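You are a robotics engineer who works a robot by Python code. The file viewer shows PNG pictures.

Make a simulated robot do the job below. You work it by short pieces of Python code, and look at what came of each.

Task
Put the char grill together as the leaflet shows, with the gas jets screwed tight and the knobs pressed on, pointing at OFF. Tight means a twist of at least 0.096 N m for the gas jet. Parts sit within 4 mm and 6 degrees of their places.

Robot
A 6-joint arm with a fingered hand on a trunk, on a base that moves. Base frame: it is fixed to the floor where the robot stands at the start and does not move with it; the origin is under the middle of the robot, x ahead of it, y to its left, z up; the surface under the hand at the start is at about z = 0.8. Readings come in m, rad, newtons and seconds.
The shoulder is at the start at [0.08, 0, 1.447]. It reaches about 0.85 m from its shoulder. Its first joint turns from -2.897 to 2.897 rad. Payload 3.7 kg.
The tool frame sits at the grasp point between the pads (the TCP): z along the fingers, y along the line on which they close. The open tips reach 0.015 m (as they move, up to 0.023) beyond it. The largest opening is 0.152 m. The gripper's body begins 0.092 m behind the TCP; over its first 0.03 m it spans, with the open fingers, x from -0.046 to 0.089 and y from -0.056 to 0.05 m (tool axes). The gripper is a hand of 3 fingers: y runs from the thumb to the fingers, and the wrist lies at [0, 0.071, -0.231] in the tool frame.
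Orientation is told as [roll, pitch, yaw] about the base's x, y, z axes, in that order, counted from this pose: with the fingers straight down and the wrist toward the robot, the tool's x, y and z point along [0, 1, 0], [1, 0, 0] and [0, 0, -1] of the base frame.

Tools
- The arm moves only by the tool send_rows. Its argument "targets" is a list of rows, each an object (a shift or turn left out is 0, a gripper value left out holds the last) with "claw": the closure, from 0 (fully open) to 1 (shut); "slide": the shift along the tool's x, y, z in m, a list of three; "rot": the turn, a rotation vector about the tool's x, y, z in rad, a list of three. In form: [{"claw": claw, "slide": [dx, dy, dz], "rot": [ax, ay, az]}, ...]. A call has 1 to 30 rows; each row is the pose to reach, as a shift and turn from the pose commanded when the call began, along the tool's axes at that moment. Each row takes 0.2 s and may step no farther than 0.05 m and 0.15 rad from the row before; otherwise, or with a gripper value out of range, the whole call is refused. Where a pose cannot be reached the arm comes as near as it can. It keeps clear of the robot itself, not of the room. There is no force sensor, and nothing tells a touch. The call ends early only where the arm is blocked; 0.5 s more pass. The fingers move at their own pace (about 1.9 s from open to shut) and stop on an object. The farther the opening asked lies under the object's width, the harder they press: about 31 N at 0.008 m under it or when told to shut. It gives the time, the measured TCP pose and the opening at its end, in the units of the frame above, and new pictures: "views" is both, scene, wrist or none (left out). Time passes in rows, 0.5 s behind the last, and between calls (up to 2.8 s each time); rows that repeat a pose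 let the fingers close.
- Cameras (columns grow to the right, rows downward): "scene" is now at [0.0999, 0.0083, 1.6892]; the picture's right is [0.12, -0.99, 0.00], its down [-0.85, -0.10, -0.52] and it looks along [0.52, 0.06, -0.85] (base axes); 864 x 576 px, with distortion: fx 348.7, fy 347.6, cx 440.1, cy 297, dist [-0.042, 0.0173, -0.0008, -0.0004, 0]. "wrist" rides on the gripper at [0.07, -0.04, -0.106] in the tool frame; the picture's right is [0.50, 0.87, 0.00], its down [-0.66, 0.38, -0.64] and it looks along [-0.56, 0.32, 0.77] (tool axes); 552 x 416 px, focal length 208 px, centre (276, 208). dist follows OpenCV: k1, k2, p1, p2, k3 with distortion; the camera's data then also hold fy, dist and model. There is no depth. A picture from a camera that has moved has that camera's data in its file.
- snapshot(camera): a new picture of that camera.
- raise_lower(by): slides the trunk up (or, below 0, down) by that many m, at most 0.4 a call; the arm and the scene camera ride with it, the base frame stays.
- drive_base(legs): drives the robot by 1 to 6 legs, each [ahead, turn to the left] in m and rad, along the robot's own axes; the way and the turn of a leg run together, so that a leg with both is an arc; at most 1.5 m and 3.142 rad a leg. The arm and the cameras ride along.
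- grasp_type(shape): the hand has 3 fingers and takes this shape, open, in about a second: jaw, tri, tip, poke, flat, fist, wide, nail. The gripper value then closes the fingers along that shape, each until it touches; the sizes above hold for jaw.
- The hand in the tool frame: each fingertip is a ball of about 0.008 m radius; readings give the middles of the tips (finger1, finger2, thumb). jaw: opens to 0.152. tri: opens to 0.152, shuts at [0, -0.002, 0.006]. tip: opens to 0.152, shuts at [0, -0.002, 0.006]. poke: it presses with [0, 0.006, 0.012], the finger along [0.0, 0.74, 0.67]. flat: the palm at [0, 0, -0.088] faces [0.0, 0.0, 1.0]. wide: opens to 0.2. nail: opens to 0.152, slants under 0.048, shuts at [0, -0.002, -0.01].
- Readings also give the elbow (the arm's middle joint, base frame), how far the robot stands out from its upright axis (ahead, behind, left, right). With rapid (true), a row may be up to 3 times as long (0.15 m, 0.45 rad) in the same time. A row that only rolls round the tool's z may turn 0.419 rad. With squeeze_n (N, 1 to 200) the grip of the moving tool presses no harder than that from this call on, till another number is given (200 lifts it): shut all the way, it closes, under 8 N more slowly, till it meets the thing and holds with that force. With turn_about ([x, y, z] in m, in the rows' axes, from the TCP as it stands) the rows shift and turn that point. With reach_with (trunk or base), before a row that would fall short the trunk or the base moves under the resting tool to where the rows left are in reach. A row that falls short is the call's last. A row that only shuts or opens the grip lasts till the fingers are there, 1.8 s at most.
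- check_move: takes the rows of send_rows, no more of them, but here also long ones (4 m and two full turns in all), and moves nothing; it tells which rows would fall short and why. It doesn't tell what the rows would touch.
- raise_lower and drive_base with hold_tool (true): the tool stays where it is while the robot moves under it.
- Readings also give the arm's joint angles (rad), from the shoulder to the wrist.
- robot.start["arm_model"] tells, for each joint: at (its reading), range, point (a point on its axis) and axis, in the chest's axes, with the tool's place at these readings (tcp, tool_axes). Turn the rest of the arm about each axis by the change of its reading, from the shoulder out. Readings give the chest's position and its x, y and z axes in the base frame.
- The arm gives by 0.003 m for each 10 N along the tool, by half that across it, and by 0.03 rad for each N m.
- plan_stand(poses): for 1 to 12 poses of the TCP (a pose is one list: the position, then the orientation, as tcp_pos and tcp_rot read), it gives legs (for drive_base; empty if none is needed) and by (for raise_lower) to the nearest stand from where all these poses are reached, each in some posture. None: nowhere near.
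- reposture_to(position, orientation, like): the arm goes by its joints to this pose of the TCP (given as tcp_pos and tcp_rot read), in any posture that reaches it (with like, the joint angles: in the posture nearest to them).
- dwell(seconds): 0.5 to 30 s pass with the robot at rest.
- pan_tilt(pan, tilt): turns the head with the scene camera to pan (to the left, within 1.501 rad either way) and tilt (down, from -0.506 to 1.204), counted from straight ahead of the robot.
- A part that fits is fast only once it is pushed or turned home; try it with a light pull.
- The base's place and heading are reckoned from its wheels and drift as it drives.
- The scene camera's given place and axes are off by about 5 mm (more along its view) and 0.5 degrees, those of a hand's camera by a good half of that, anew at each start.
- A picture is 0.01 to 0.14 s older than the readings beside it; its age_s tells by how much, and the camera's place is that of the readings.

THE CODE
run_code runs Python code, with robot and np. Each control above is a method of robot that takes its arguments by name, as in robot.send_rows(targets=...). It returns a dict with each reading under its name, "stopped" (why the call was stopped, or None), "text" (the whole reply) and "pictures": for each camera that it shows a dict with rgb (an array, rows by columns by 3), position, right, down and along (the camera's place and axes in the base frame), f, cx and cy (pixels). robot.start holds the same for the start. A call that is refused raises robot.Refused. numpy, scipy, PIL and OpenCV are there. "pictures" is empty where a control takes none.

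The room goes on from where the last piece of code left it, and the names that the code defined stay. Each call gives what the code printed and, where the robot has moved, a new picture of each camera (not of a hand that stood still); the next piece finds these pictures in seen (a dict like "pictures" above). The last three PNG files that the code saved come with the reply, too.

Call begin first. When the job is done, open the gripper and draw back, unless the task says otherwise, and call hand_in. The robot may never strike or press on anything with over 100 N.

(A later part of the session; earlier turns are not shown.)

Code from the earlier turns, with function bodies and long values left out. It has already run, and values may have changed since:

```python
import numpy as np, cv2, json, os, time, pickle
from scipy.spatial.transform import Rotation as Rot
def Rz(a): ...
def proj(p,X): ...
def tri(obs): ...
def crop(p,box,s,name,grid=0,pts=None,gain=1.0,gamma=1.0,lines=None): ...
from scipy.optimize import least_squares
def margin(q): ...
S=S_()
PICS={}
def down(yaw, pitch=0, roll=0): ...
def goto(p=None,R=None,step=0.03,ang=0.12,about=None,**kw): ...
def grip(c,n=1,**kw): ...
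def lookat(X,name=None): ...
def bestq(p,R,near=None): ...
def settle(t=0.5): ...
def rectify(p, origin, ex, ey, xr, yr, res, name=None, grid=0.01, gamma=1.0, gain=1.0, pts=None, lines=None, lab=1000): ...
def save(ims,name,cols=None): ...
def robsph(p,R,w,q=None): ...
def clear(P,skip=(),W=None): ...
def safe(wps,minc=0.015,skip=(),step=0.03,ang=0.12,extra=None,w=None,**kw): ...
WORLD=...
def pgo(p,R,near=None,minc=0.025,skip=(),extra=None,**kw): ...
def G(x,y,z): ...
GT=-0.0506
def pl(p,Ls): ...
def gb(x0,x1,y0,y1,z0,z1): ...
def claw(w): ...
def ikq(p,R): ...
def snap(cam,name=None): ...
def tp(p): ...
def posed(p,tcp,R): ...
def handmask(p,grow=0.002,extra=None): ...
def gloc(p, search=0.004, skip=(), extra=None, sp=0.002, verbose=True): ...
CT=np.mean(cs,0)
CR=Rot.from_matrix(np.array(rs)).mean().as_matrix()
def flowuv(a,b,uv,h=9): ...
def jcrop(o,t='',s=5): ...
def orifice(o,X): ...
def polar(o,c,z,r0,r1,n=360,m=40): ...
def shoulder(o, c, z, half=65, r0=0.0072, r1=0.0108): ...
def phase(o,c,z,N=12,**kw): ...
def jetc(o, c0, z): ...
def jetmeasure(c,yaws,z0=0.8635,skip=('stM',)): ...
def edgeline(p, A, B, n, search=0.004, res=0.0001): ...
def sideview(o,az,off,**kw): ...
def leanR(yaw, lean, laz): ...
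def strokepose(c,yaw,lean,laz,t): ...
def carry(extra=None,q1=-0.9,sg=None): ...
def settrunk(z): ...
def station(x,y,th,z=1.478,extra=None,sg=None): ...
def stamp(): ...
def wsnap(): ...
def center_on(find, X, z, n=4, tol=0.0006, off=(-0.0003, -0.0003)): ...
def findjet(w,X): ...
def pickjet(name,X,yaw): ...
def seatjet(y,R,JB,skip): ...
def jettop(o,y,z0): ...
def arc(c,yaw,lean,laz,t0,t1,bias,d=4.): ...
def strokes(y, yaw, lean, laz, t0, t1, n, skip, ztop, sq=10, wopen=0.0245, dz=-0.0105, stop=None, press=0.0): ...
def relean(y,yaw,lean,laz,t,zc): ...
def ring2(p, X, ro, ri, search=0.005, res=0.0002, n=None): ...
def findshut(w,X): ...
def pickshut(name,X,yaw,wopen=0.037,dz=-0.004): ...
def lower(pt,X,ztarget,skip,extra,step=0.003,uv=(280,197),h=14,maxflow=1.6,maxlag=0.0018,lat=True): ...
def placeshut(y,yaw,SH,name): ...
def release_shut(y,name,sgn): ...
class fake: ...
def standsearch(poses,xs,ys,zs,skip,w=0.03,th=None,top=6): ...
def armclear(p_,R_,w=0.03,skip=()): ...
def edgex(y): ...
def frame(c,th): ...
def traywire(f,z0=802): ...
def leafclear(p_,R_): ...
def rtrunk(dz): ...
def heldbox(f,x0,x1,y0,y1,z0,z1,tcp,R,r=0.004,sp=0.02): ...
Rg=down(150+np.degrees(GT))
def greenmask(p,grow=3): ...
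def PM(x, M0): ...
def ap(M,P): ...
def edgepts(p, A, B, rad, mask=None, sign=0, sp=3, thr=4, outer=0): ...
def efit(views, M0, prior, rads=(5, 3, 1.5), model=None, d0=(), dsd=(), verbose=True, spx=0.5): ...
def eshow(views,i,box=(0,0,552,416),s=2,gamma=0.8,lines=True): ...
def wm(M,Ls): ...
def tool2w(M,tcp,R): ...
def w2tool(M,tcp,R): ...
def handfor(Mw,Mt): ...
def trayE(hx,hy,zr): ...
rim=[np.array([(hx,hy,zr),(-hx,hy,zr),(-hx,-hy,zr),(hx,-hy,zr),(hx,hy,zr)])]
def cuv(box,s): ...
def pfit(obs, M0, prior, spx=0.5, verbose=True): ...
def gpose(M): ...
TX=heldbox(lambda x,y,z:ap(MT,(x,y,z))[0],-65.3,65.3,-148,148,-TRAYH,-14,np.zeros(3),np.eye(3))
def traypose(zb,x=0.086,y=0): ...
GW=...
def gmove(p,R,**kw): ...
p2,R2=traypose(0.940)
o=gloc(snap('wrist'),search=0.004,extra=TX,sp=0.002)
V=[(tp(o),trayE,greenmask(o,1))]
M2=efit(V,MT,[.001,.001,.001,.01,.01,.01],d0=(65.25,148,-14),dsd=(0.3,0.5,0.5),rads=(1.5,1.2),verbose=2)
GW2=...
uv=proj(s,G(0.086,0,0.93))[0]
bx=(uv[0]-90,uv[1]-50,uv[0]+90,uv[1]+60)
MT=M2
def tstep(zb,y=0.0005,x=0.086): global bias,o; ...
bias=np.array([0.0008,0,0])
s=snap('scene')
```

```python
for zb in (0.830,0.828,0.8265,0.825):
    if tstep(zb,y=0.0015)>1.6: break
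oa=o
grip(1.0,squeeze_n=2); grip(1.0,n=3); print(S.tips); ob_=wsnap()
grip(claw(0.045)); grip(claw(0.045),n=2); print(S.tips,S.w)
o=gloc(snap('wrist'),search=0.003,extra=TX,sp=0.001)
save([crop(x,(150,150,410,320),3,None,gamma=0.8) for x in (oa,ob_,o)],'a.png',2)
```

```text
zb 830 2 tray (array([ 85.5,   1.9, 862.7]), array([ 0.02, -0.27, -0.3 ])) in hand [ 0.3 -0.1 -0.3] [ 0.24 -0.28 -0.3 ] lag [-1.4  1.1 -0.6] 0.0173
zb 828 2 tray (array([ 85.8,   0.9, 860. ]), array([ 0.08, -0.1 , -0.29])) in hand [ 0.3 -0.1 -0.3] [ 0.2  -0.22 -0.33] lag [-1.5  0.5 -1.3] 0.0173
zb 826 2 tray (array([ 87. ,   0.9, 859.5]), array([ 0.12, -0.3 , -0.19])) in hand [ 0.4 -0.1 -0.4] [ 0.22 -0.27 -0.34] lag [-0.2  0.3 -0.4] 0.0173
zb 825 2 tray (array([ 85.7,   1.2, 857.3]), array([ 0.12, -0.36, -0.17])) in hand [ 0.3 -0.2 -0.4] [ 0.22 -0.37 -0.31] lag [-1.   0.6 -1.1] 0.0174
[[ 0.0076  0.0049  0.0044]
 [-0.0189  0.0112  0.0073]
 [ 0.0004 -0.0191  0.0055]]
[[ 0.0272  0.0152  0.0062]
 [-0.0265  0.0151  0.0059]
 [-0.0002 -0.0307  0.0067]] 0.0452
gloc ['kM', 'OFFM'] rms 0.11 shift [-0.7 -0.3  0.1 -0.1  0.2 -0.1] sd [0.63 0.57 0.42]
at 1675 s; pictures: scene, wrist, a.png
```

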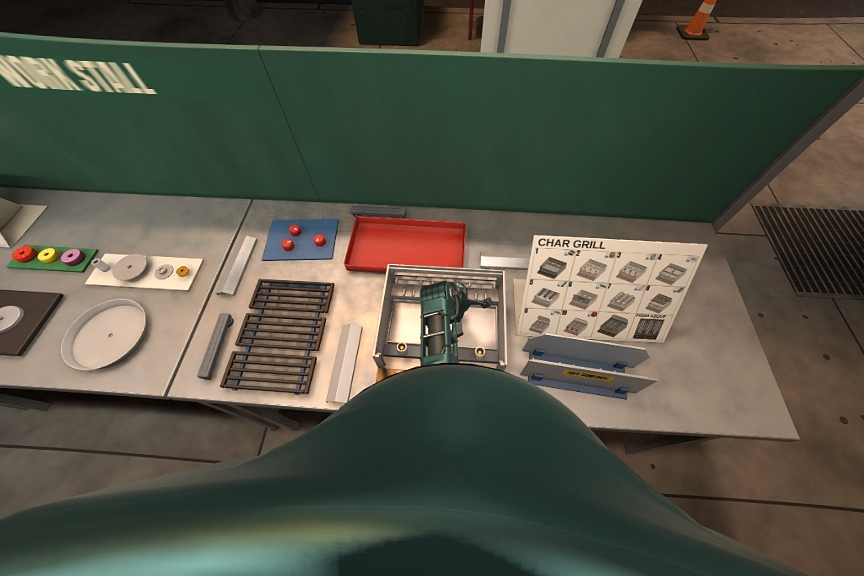

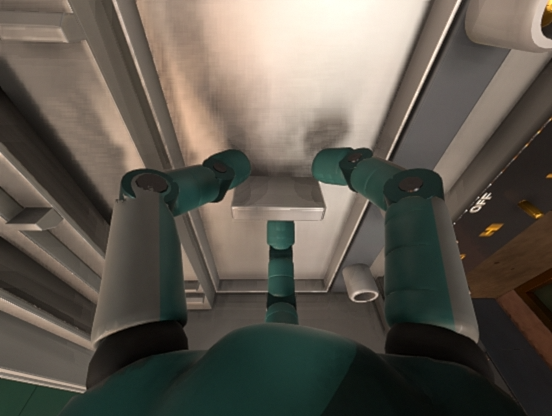

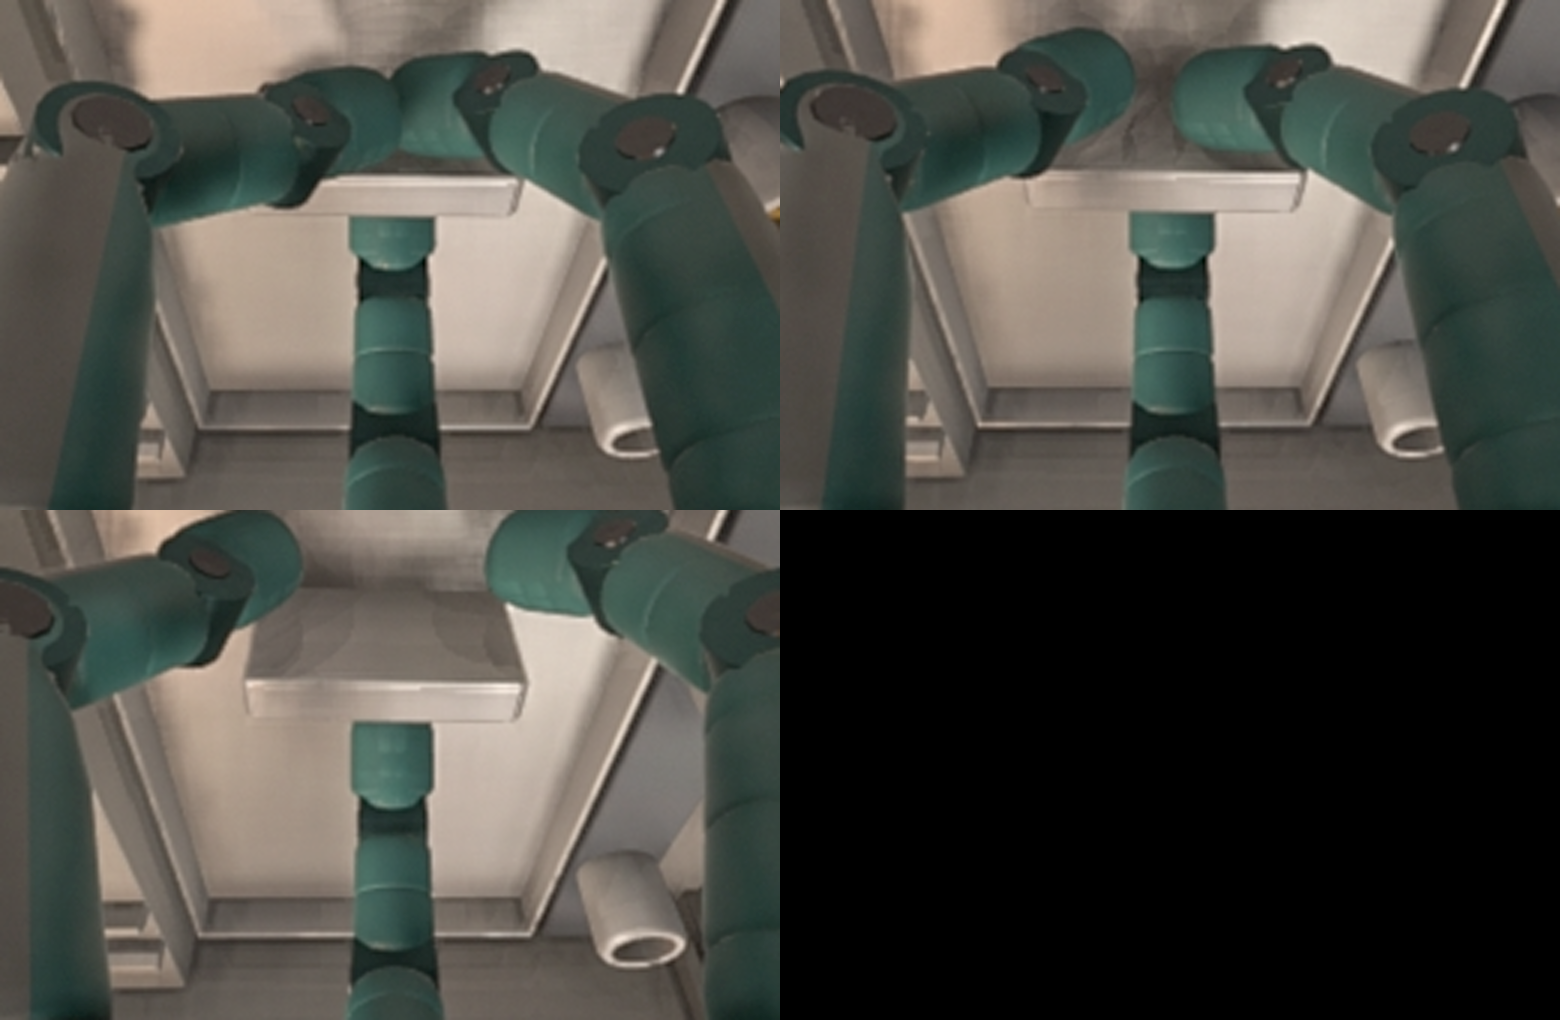

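```python
oc=o
safe([(S.pc+[0,0,0.03],None),(G(0.086,0,0.97),Rg)],minc=0.004,step=0.02); settle(); o1=gloc(snap('wrist'),search=0.003,sp=0.001)
safe([(G(0.07,0.02,1.04),Rg)],minc=0.004,step=0.02); settle(); o2=gloc(snap('wrist'),search=0.003,sp=0.001)
def trayE2(hx,hy,zr): return [((hx,-140,zr),(hx,140,zr)),((-hx,-140,zr),(-hx,140,zr)),((-hx+3,hy,zr),(hx-3,hy,zr)),((-hx+3,-hy,zr),(hx-3,-hy,zr)),
   ((-27,5.75,0),(27,5.75,0)),((-27,-5.75,0),(27,-5.75,0)),((-29.5,-5,0),(-29.5,5,0)),((29.5,-5,0),(29.5,5,0))]
V=[(x,trayE2,handmask(x,0.001)) for x in (oc,o1,o2)]
Mw=efit(V,(Rz(GT),G(0.0855,0.0005,0.8565)),[.002,.002,.002,.003,.003,.01],d0=(65.2,147.8,-14.5),dsd=(0.3,0.5,0.5),rads=(1.5,1.2),verbose=2); print(gpose(Mw))
save([eshow(V,1,(80,0,480,330),3)],'a.png');save([eshow(V,2,(80,0,480,330),3)],'b.png')
```

```text
gloc ['kM', 'OFFM', 'LOM', 'HIR'] rms 0.08 shift [-0.6  0.7  0.2  0.4  0.8 -0.5] sd [0.49 0.5  0.51]
gloc ['kM', 'OFFM', 'LOM', 'HIR'] rms 0.17 shift [-0.3 -0.1  0.4 -0.3  0.9  0.2] sd [0.54 0.52 0.6 ]
efit d [-0.1 -0.8  0.8] [ 0.15 -0.11 -0.49] dims [ 65.6 147.  -15.3] sd [0.1 0.2 0.2] [0.1  0.12 0.08] [0.1 0.4 0.3]
   [(0, 0, 142, -0.1), (0, 1, 137, -0.2), (0, 2, 24, 0.0), (0, 4, 14, 1.0), (0, 5, 28, -0.1), (0, 6, 3, 0.7), (0, 7, 3, 0.1), (1, 0, 66, -0.5), (1, 1, 66, -0.1), (1, 2, 17, -0.3), (1, 4, 16, 0.2), (1, 5, 17, -1.0), (1, 6, 3, 0.2), (1, 7, 3, 0.2), (2, 0, 54, -0.3), (2, 1, 59, 0.2), (2, 2, 21, -0.3), (2, 4, 14, 0.1), (2, 5, 12, 0.2), (2, 6, 2, 0.3), (2, 7, 2, 0.1)]
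(array([ 85.5,  -0.3, 857.3]), array([ 0.15, -0.1 , -0.49]))
at 1679 s; pictures: scene, wrist, a.png, b.png
```

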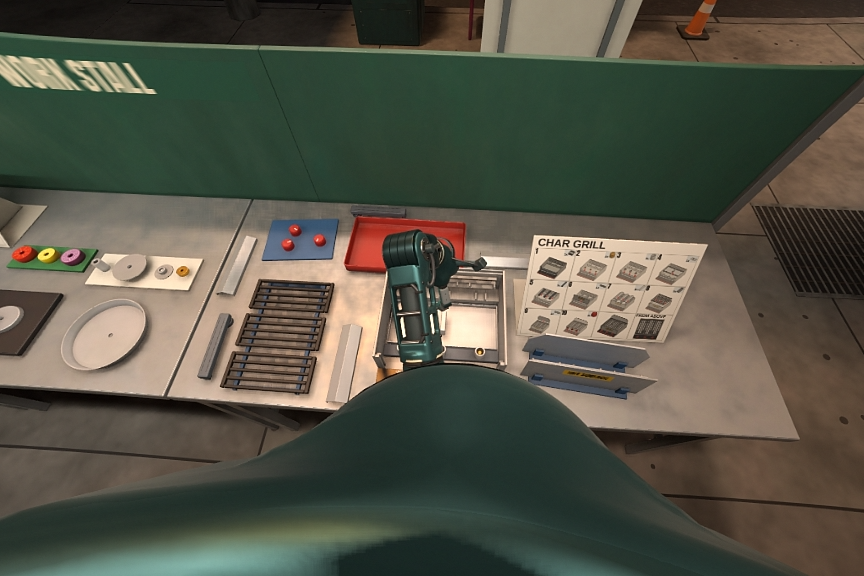

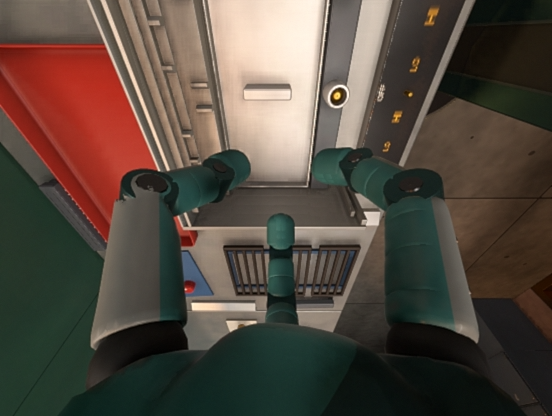

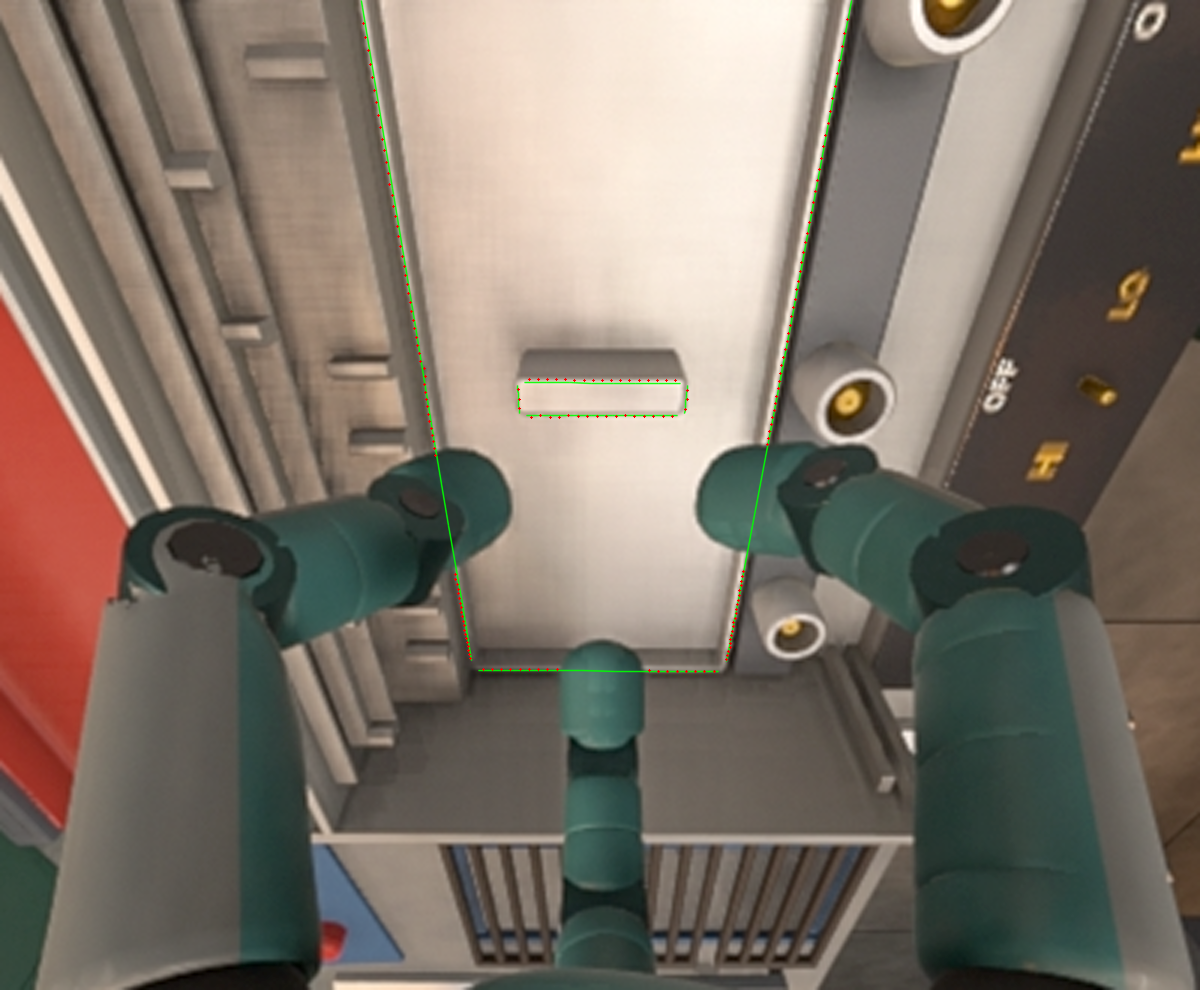

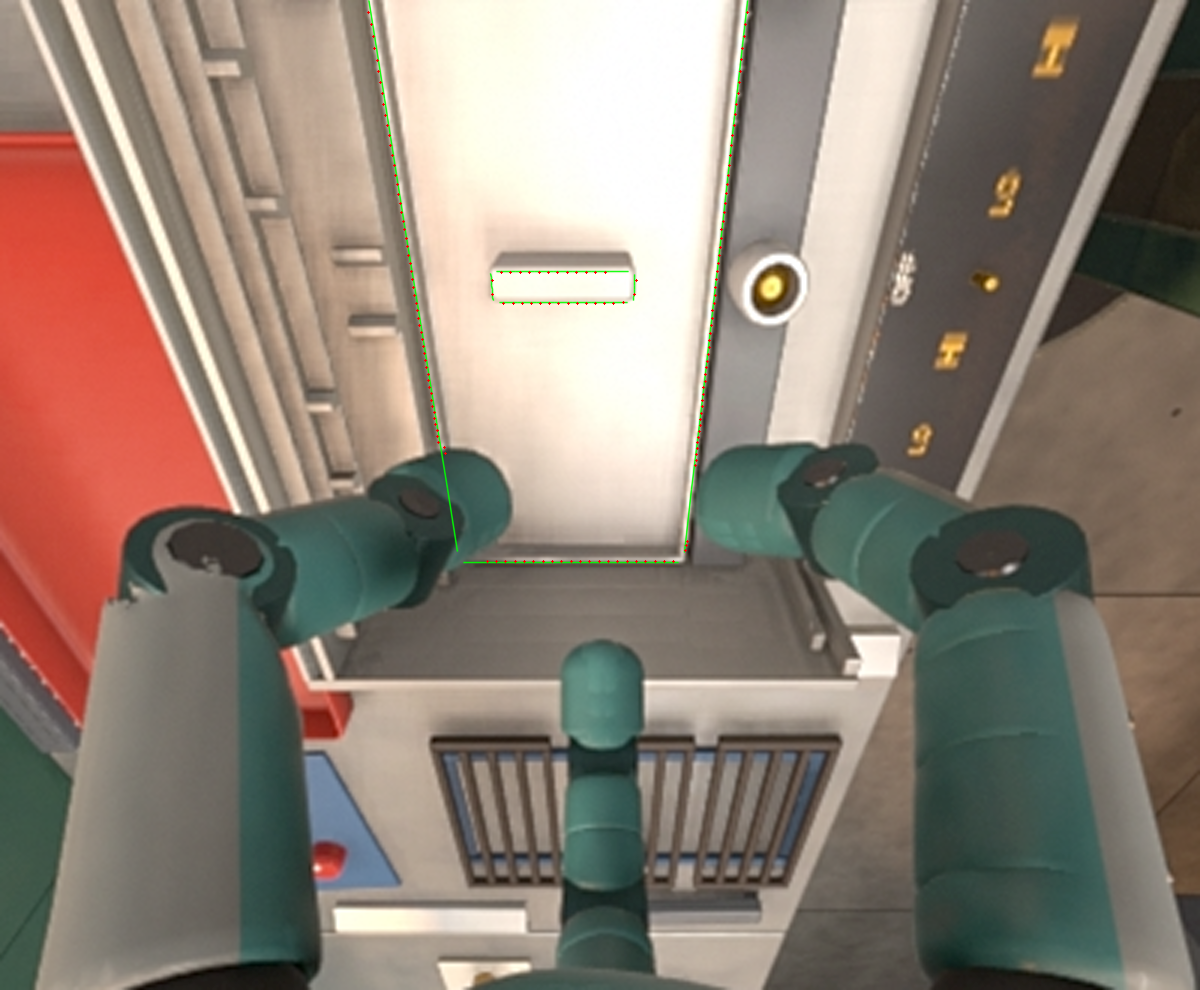

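```python
WORLD['gtray']=gb(20,151,-148,148,824,842); WORLD['gfin']=gb(56,115,-6,6,824,857.5)
print(WORLD['gtray'],WORLD['gman'],WORLD['gfloor'])
for k in ('jM','jL','jR'): print(k,WORLD[k])
BA_=np.array([0.52,0.43,0.82])
for (x,y,th) in [(0.10,0.10,0.0),(0.12,0.12,0),(0.15,0.12,0),(0.08,0.12,0)]:
  for z in (1.478,1.42):
    with fake(x,y,th,z):
        out=[ikq(BA_+[0,0,h],down(-90))[1] for h in (0,0.1,0.2)]+[ikq(G(0.08,yy,zz),down(87))[1] for yy in (0.1,0) for zz in (0.87,0.98)]
        print(x,y,z,np.round(out,2))
```

```text
(array([ 0.5881, -0.2014,  0.833 ]), array([0.0655, 0.148 , 0.009 ]), array([[ 0.9987,  0.0506,  0.    ],
       [-0.0506,  0.9987, -0.    ],
       [-0.    ,  0.    ,  1.    ]])) (array([ 0.5027, -0.1971,  0.8194]), array([0.0155, 0.1525, 0.0193]), array([[ 0.9987,  0.0506,  0.    ],
       [-0.0506,  0.9987, -0.    ],
       [-0.    ,  0.    ,  1.    ]])) (array([ 0.5826, -0.2011,  0.8133]), array([0.132 , 0.158 , 0.0132]), array([[ 0.9987,  0.0506,  0.    ],
       [-0.0506,  0.9987, -0.    ],
       [-0.    ,  0.    ,  1.    ]]))
jM ('cyl', array([ 0.5027, -0.1971]), 0.0095, 0.83, 0.8612)
jL ('cyl', array([ 0.5079, -0.0954]), 0.0095, 0.83, 0.8612)
jR ('cyl', array([ 0.4975, -0.2988]), 0.0095, 0.83, 0.8612)
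0.1 0.1 1.478 [0.38 0.76 0.5  0.75 0.4  0.5  0.59]
0.1 0.1 1.42 [0.79 0.62 0.34 0.56 0.25 0.76 0.43]
0.12 0.12 1.478 [0.75 0.66 0.45 0.77 0.42 0.6  0.61]
0.12 0.12 1.42 [0.68 0.58 0.28 0.57 0.26 0.78 0.45]
0.15 0.12 1.478 [0.67 0.59 0.44 0.66 0.4  0.84 0.58]
0.15 0.12 1.42 [0.6  0.57 0.27 0.55 0.24 0.75 0.42]
0.08 0.12 1.478 [-1.    0.78  0.48  0.64  0.47 -1.    0.67]
0.08 0.12 1.42 [0.81 0.6  0.32 0.62 0.31 0.7  0.5 ]
at 1679 s; pictures: none, as the robot has not moved
```

```python
station(0.12,0.12,0.0)
Ws=[]
for X,yaw in [([0.52,0.43,0.92],-90),([0.56,0.41,0.90],-150),([0.50,0.43,0.90],-30)]:
    try:
        pgo(X,down(yaw),minc=0.03); settle(); Ws.append(wsnap())
    except RuntimeError as e: print(yaw,e)
for i,w in enumerate(Ws): PICS['bA%d'%i]=w
save([crop(w,(0,0,552,330),2.5,None,gamma=0.8) for w in Ws[:1]],'a.png')
save([crop(w,(0,0,552,330),2.5,None,gamma=0.8) for w in Ws[1:2]],'b.png')
if len(Ws)>2: save([crop(w,(0,0,552,330),2.5,None,gamma=0.8) for w in Ws[2:]],'c.png')
```

```text
[[0.0, 1.569], [0.318, 0.0], [0.0, -1.459]] (np.float64(0.11550189941516852), 'legL')
reloc: 887 of 1061, median 0.39 px, base shift [-15.4  -0.4] turn 0.0047
t 1694.3 p [0.4407 0.4987 1.2635] rpy [-0.91   0.224 -2.97 ] w 0.0452 q [-0.895  0.286  0.     2.452  0.005 -1.489 -2.197] chest [0.1219 0.1041 1.4755] base [ 0.1219  0.1041 -0.0381]
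at 1722 s; pictures: scene, wrist, a.png, b.png, c.png
```

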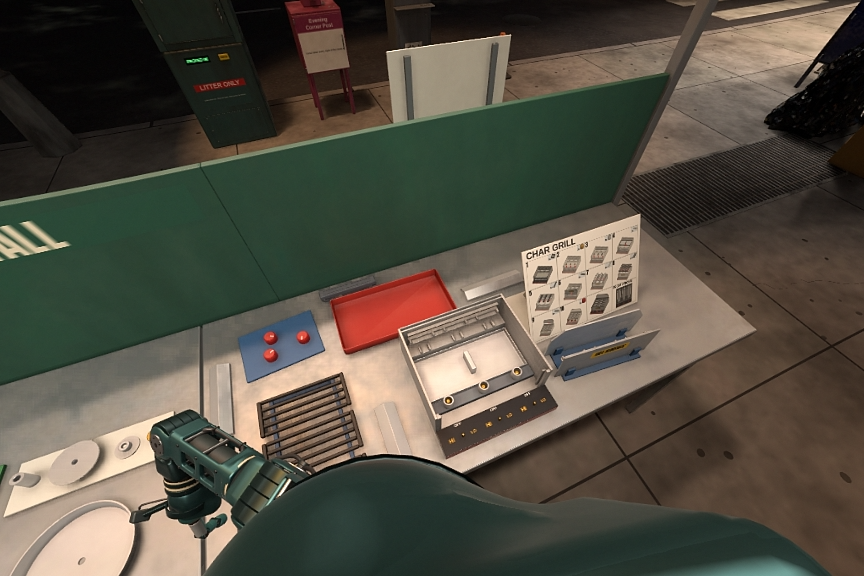

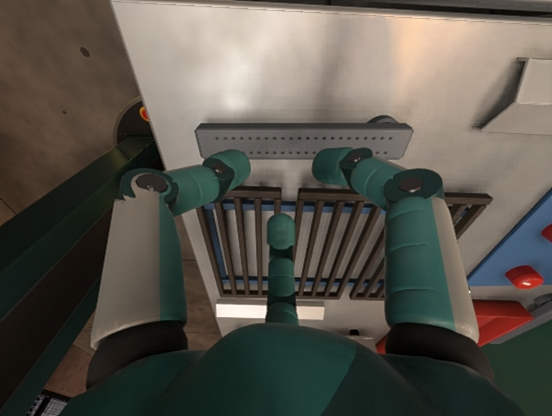

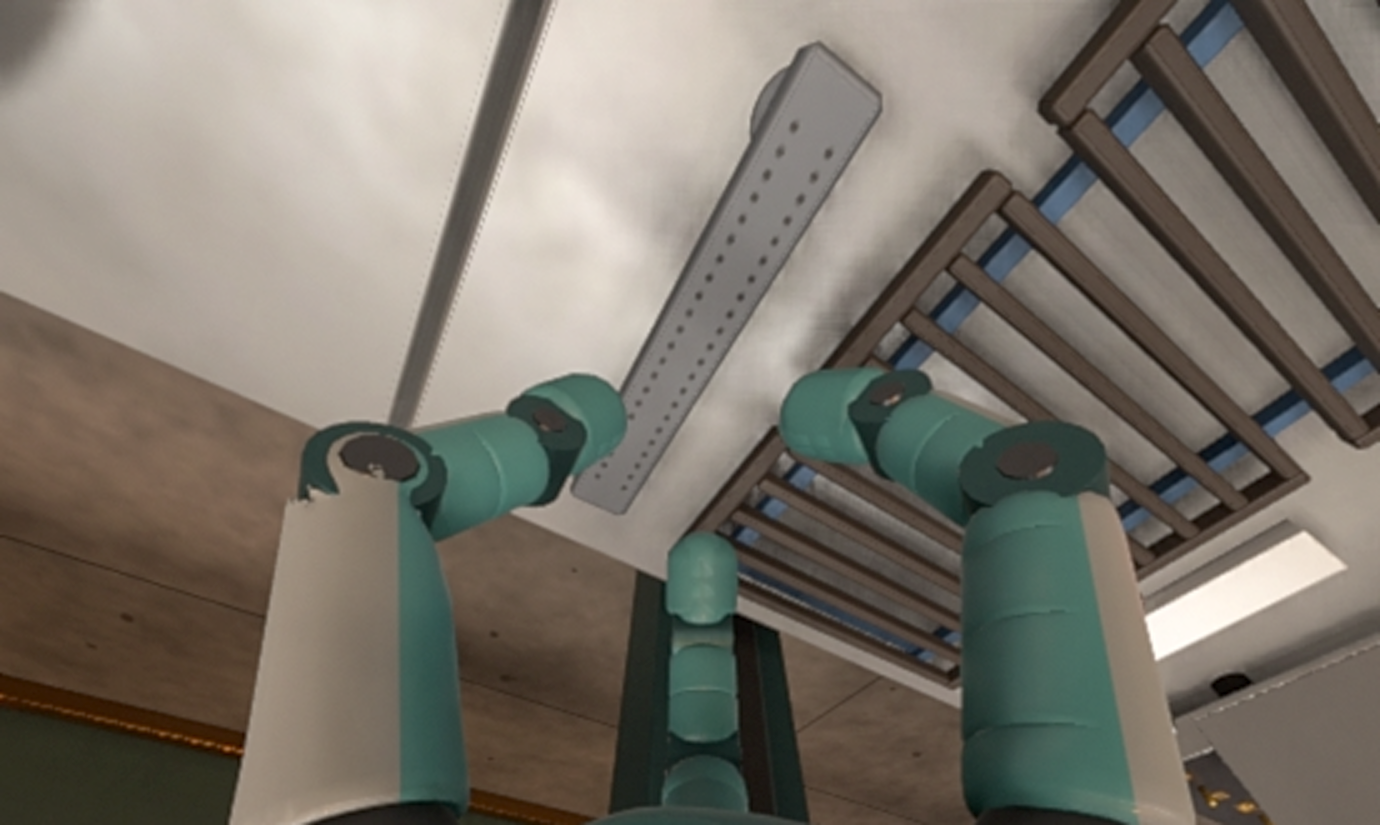

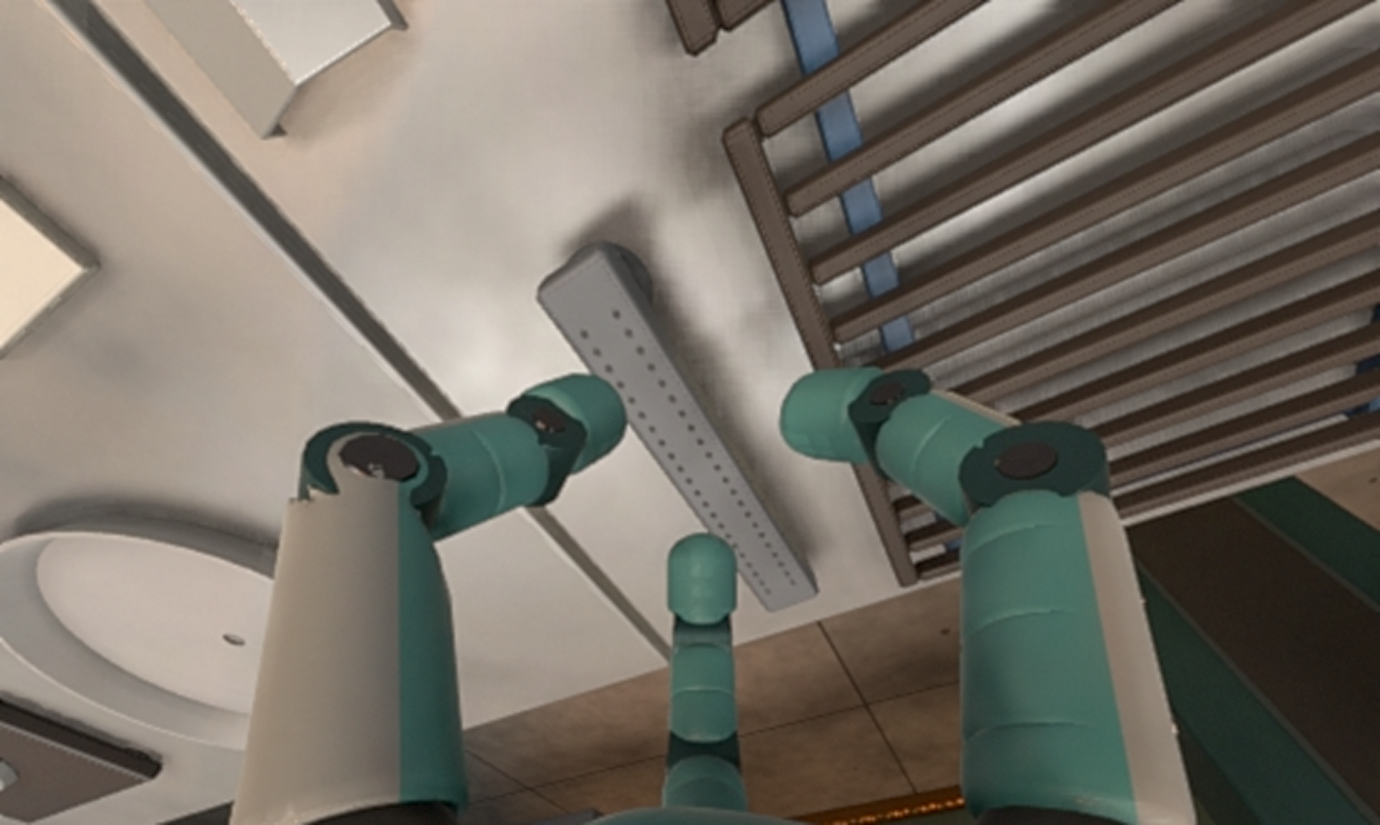

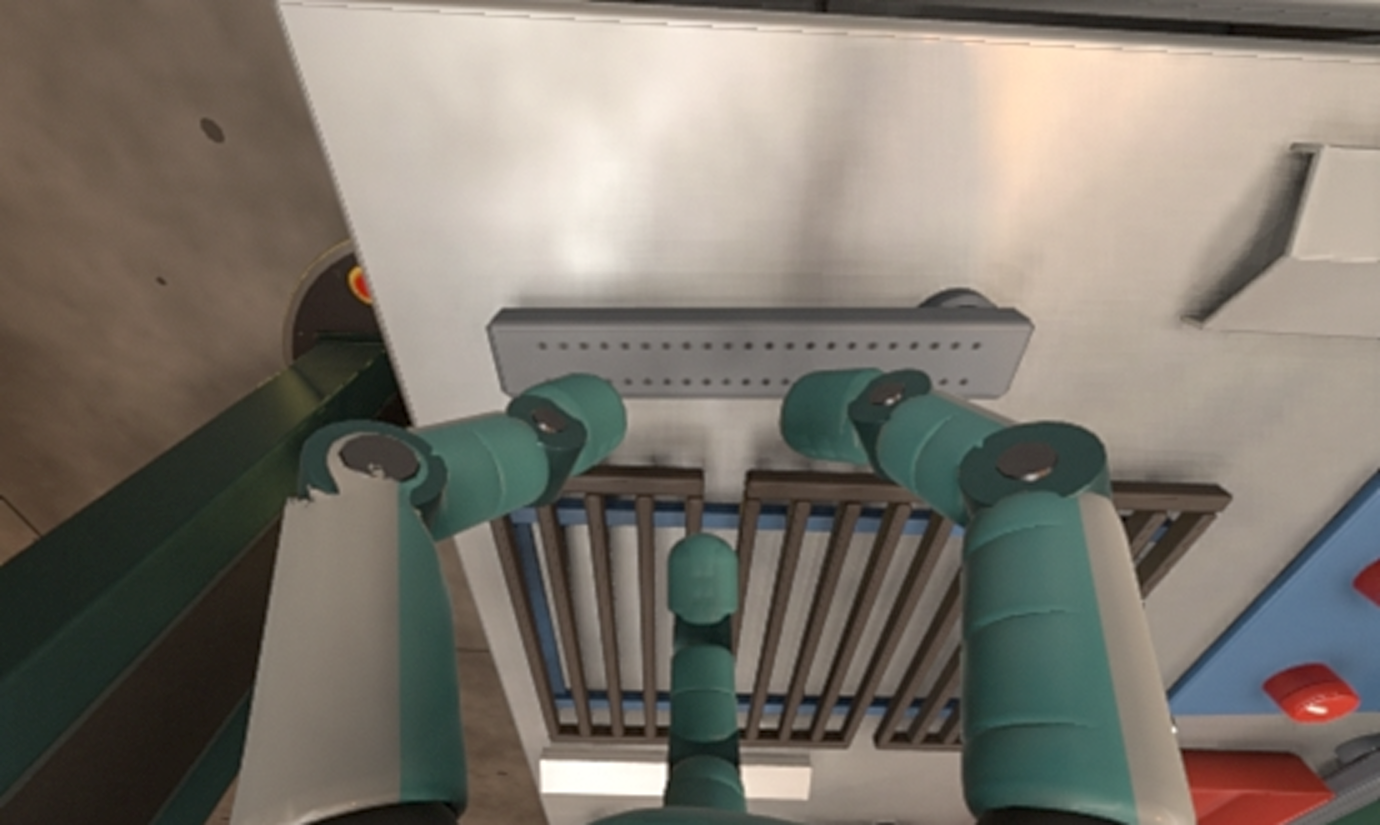

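```python
def sidecands(X,az,w,dists=(0.15,0.18,0.2,0.23),leans=(20,25,30,35,40,45),up=(0,15,25),minc=0.018):
    # camera at azimuth az (deg) from X
    out=[]
    for lean in leans:
        ax=np.array([-np.sin(np.radians(az)),np.cos(np.radians(az)),0]); R=Rot.from_rotvec(ax*np.radians(lean)).as_matrix()@down(az-120)
        for d in dists:
            for u in up:
                dr=R@CR@np.array([0,-np.sin(np.radians(u)),np.cos(np.radians(u))]); p=np.array(X)-dr*d-R@CT
                q=bestq(p,R)
                if q is None: continue
                c=clear(robsph(p,R,w,q))
                if c[0]>minc and margin(q)>0.05: out.append((round(np.degrees(np.arcsin(-dr[2])),1),d,lean,u,round(c[0],3),p,R))
    return sorted(out,key=lambda a:a[0]+100*a[1])
for az in (90,135,180,45):
    cs=sidecands([0.52,0.43,0.815],az,0.07); print(az,[c[:5] for c in cs[:3]])
```

```text
90 []
135 []
180 [(np.float64(25.0), 0.23, 40, 15, np.float64(0.021)), (np.float64(30.0), 0.18, 45, 25, np.float64(0.025)), (np.float64(30.0), 0.2, 45, 25, np.float64(0.034))]
45 []
at 1722 s; pictures: none, as the robot has not moved
```

```python
for az in (150,165,180,195,210):
    cs=sidecands([0.46,0.43,0.812],az,0.07,leans=(25,30,35,40,45,50,55,60)); print(az,[c[:5] for c in cs[:2]])
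cs=sidecands([0.46,0.43,0.812],165,0.07,leans=(25,30,35,40,45,50,55,60))
grip(claw(0.07)); pgo(cs[0][5],cs[0][6],minc=0.02); settle(); w=wsnap(); PICS['bA3']=w; Ws.append(w)
crop(w,(120,0,430,250),4.5,'a.png',gamma=0.8,grid=20);
crop(Ws[2],(180,100,430,180),5.5,'b.png',gamma=0.8);
```

```text
150 [(np.float64(40.0), 0.2, 35, 25, np.float64(0.046)), (np.float64(40.0), 0.23, 25, 15, np.float64(0.054))]
165 [(np.float64(25.0), 0.23, 25, 0, np.float64(0.023)), (np.float64(25.0), 0.23, 40, 15, np.float64(0.045))]
180 [(np.float64(10.0), 0.23, 55, 15, np.float64(0.029)), (np.float64(15.0), 0.23, 35, 0, np.float64(0.019))]
195 [(np.float64(15.0), 0.23, 60, 25, np.float64(0.026)), (np.float64(20.0), 0.2, 55, 25, np.float64(0.019))]
210 [(np.float64(15.0), 0.23, 60, 25, np.float64(0.021)), (np.float64(20.0), 0.2, 55, 25, np.float64(0.019))]
at 1727 s; pictures: scene, wrist, a.png, b.png
```

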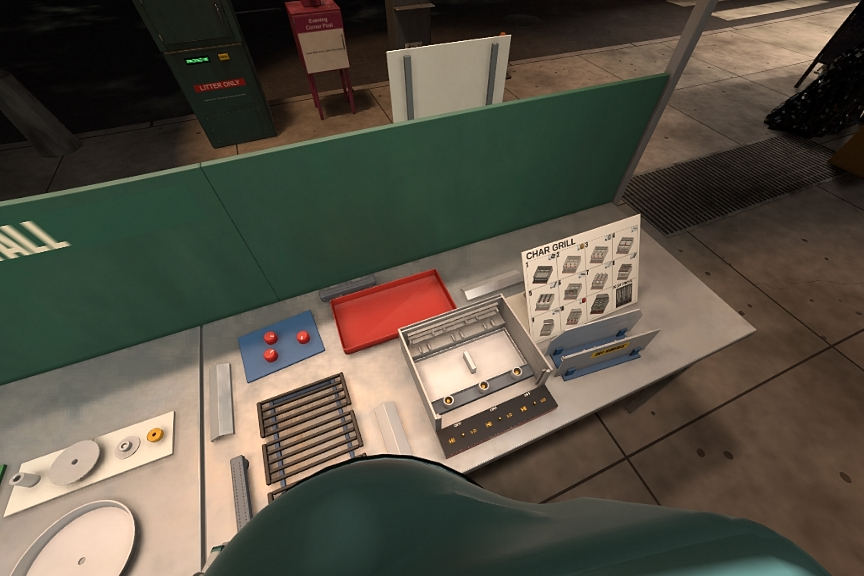

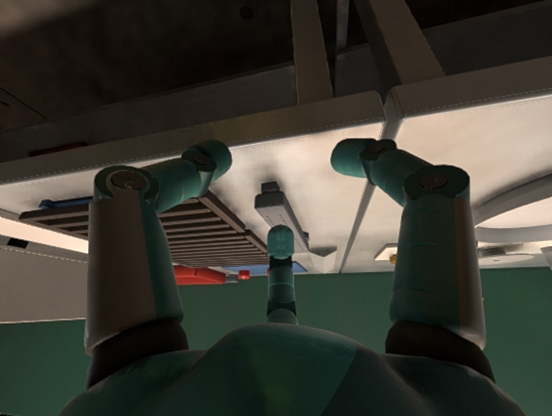

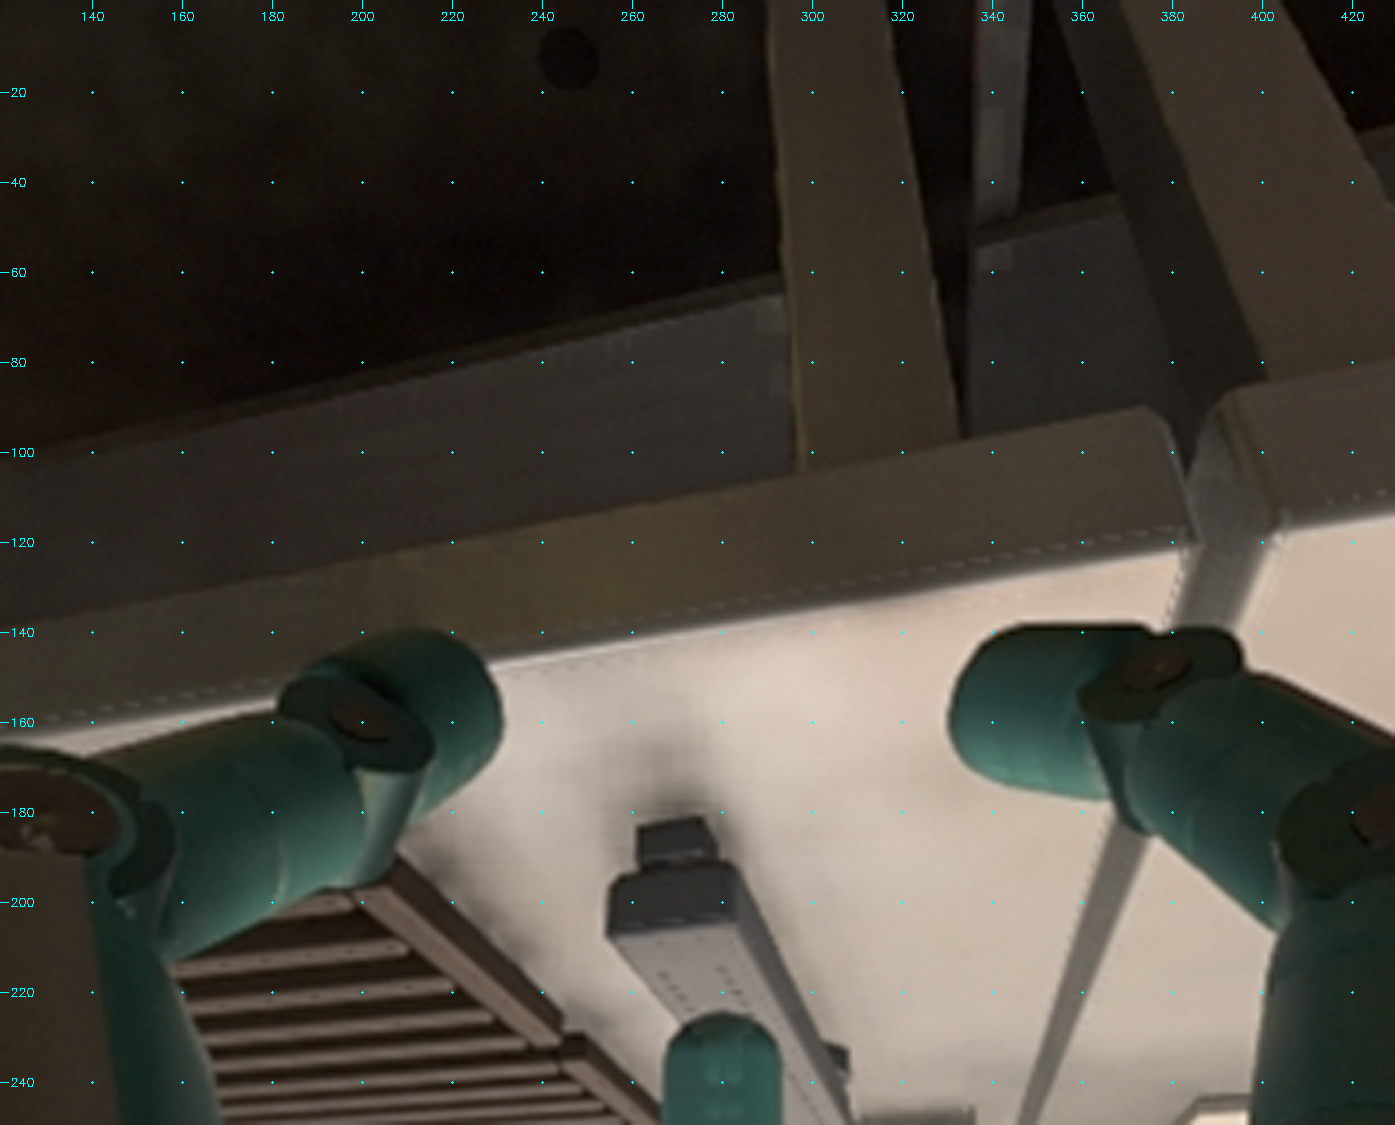

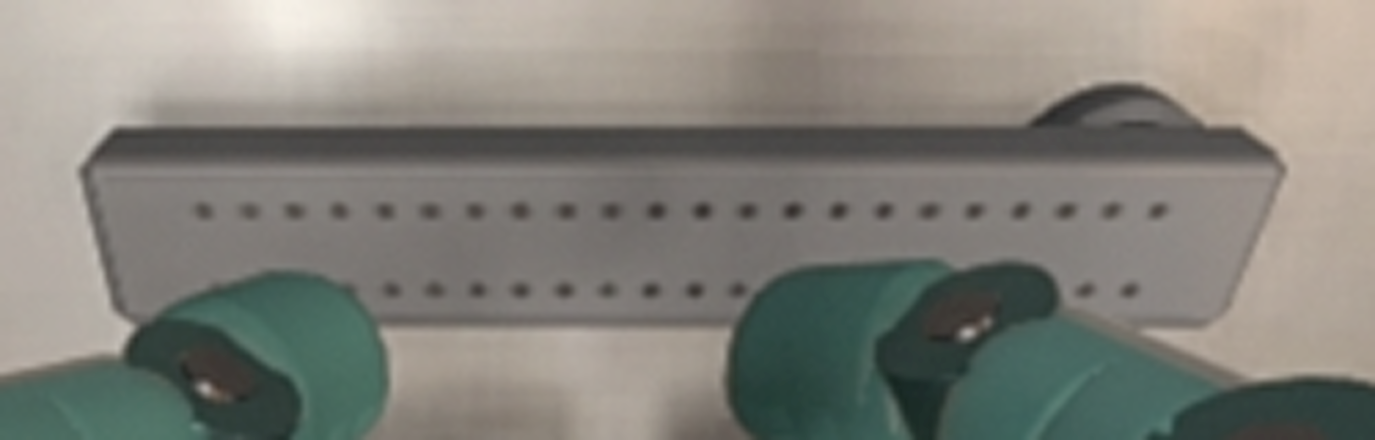

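```python
c=cuv((0,0),2.5)
for nm,obs in dict(s_p=[(0,794,126),(1,584,334),(2,976,346)],s_m=[(0,828,153),(1,616,314),(2,963,382)],t_p=[(0,598,476),(1,767,592),(2,542,346)],t_m=[(0,625,488),(1,793,582)]).items():
    print(nm,tri([(Ws[i],*c(u,v)) for i,u,v in obs]))
```

```text
s_p (array([0.5963, 0.4381, 0.8291]), [array([ 0.07, -0.16]), array([0.23, 0.11]), array([ 0.12, -0.11])])
s_m (array([0.5961, 0.4247, 0.8289]), [array([ 0.11, -0.22]), array([0.2 , 0.14]), array([ 0.04, -0.07])])
t_p (array([0.4465, 0.4393, 0.8301]), [array([-0.32,  0.1 ]), array([ 0.31, -0.02]), array([ 0.45, -0.14])])
t_m (array([0.447 , 0.4253, 0.8304]), [array([-0.  , -0.06]), array([0.04, 0.04])])
at 1727 s; pictures: none, as the robot has not moved
```

```python
src='''
def bholes(pitch=7.12,hw=6.8,x0=0.): return np.array([(x0+i*pitch,s*hw,0) for s in (1,-1) for i in range(22)])
def dots(p,U,rad,mask):
    g=p['rgb'].astype(np.float32).mean(2); g=cv2.resize(g,None,fx=4,fy=4,interpolation=cv2.INTER_CUBIC)
    d=np.log(cv2.GaussianBlur(g,(0,0),8)+5)-np.log(cv2.GaussianBlur(g,(0,0),2.5)+5); out={}; H,W=mask.shape
    for i,(u,v) in enumerate(U):
        if not(4+rad<u<W-5-rad and 4+rad<v<H-5-rad) or mask[int(round(v)),int(round(u))]: continue
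        a,b=int(round(u*4+1.5)),int(round(v*4+1.5)); k=int(rad*4); s=d[b-k:b+k+1,a-k:a+k+1]; m,n=np.unravel_index(s.argmax(),s.shape)
        if s.max()<0.04 or m in(0,2*k) or n in(0,2*k): continue
        sb=lambda l,c,r:0.5*(l-r)/min(l-2*c+r,-1e-9)
        out[i]=((a-k+n+sb(*s[m,n-1:n+2])-1.5)/4,(b-k+m+sb(*s[m-1:m+2,n])-1.5)/4)
    return out
def hfit(views,M0,prior,rads=(2.5,1.5),dims=None,dsd=(1e-6,1e-6),verbose=True):
    d0=np.array(BD[:2] if dims is None else dims,float); sd=np.maximum(np.r_[prior,dsd],1e-7); x=np.zeros(8)
    for rad in rads:
        X=ap(PM(x,M0),bholes(*(d0+x[6:]),BD[2])); D=[dots(p,proj(p,X),rad,m) for p,m in views]
        def res(x):
            X=ap(PM(x,M0),bholes(*(d0+x[6:]),BD[2])); return np.concatenate([(proj(v[0],X[list(d)])-np.array(list(d.values()))).ravel() for v,d in zip(views,D) if d])
        def f(y):
            r=res(y*sd); return np.r_[np.sign(r)*0.4*np.sqrt(np.log1p((r/0.4)**2))/0.3,y]
        s=least_squares(f,x/sd); x=s.x*sd
    e=np.sqrt(np.diag(np.linalg.pinv(s.jac.T@s.jac)))*sd; r=res(x); hfit.n=sum(len(d) for d in D); hfit.rms=np.sqrt(np.mean(np.minimum(r**2,1)))
    if verbose: print('hfit',[len(d) for d in D],'rms %.2f'%hfit.rms,'d',np.round(x[:3]*1000,1),np.round(np.degrees(x[3:6]),2),'dims',np.round(d0+x[6:],2),'sd',np.round(e[:3]*1000,2),np.round(np.degrees(e[3:6]),2))
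    return PM(x,M0)
def orect(p,M,z,xr,yr,res=0.0002,**kw): return rectify(p,ap(M,(0,0,z))[0],M[0][:,0],M[0][:,1],np.array(xr)/1000,np.array(yr)/1000,res,**kw)
def srect(p,M,y,xr,zr,res=0.0002,**kw): return rectify(p,ap(M,(0,y,0))[0],M[0][:,0],M[0][:,2],np.array(xr)/1000,np.array(zr)/1000,res,**kw)
def erect(p,M,x,yr,zr,res=0.0002,**kw): return rectify(p,ap(M,(x,0,0))[0],M[0][:,1],M[0][:,2],np.array(yr)/1000,np.array(zr)/1000,res,**kw)
def wpose(M): return np.round(M[1]*1000,1),np.round(np.degrees(Rot.from_matrix(M[0]).as_euler('xyz')),2)
'''
open('lib25.py','w').write(src); exec(src)
BD=[7.12,6.8,0.]
M0=(Rz(np.pi-0.006),np.array([0.5962,0.4314,0.8295]))
MB=hfit([(w,greenmask(w,3)) for w in Ws[:3]],M0,[.002,.002,.002,.01,.01,.01],dsd=(0.1,0.5)); print(wpose(MB))
save([orect(w,MB,0,(-35,185),(-30,30),0.00017,grid=0.005,gamma=0.8) for w in Ws[:3]],'a.png',1)
save([erect(Ws[3],MB,168,(-30,30),(-40,10),0.0001,grid=0.005,gamma=0.6)]+[orect(Ws[i],MB,-29.5,(-35,25),(-25,25),0.0001,grid=0.005,gamma=0.7) for i in (0,1,2)],'b.png',2)
```

```text
hfit [39, 41, 32] rms 0.16 d [-0.1  0.  -0.7] [ 0.19  0.13 -0.05] dims [7.15 6.69] sd [0.05 0.05 0.13] [0.4  0.09 0.04]
(array([596.1, 431.4, 828.8]), array([ -0.19,  -0.13, 179.6 ]))
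at 1727 s; pictures: a.png, b.png
```

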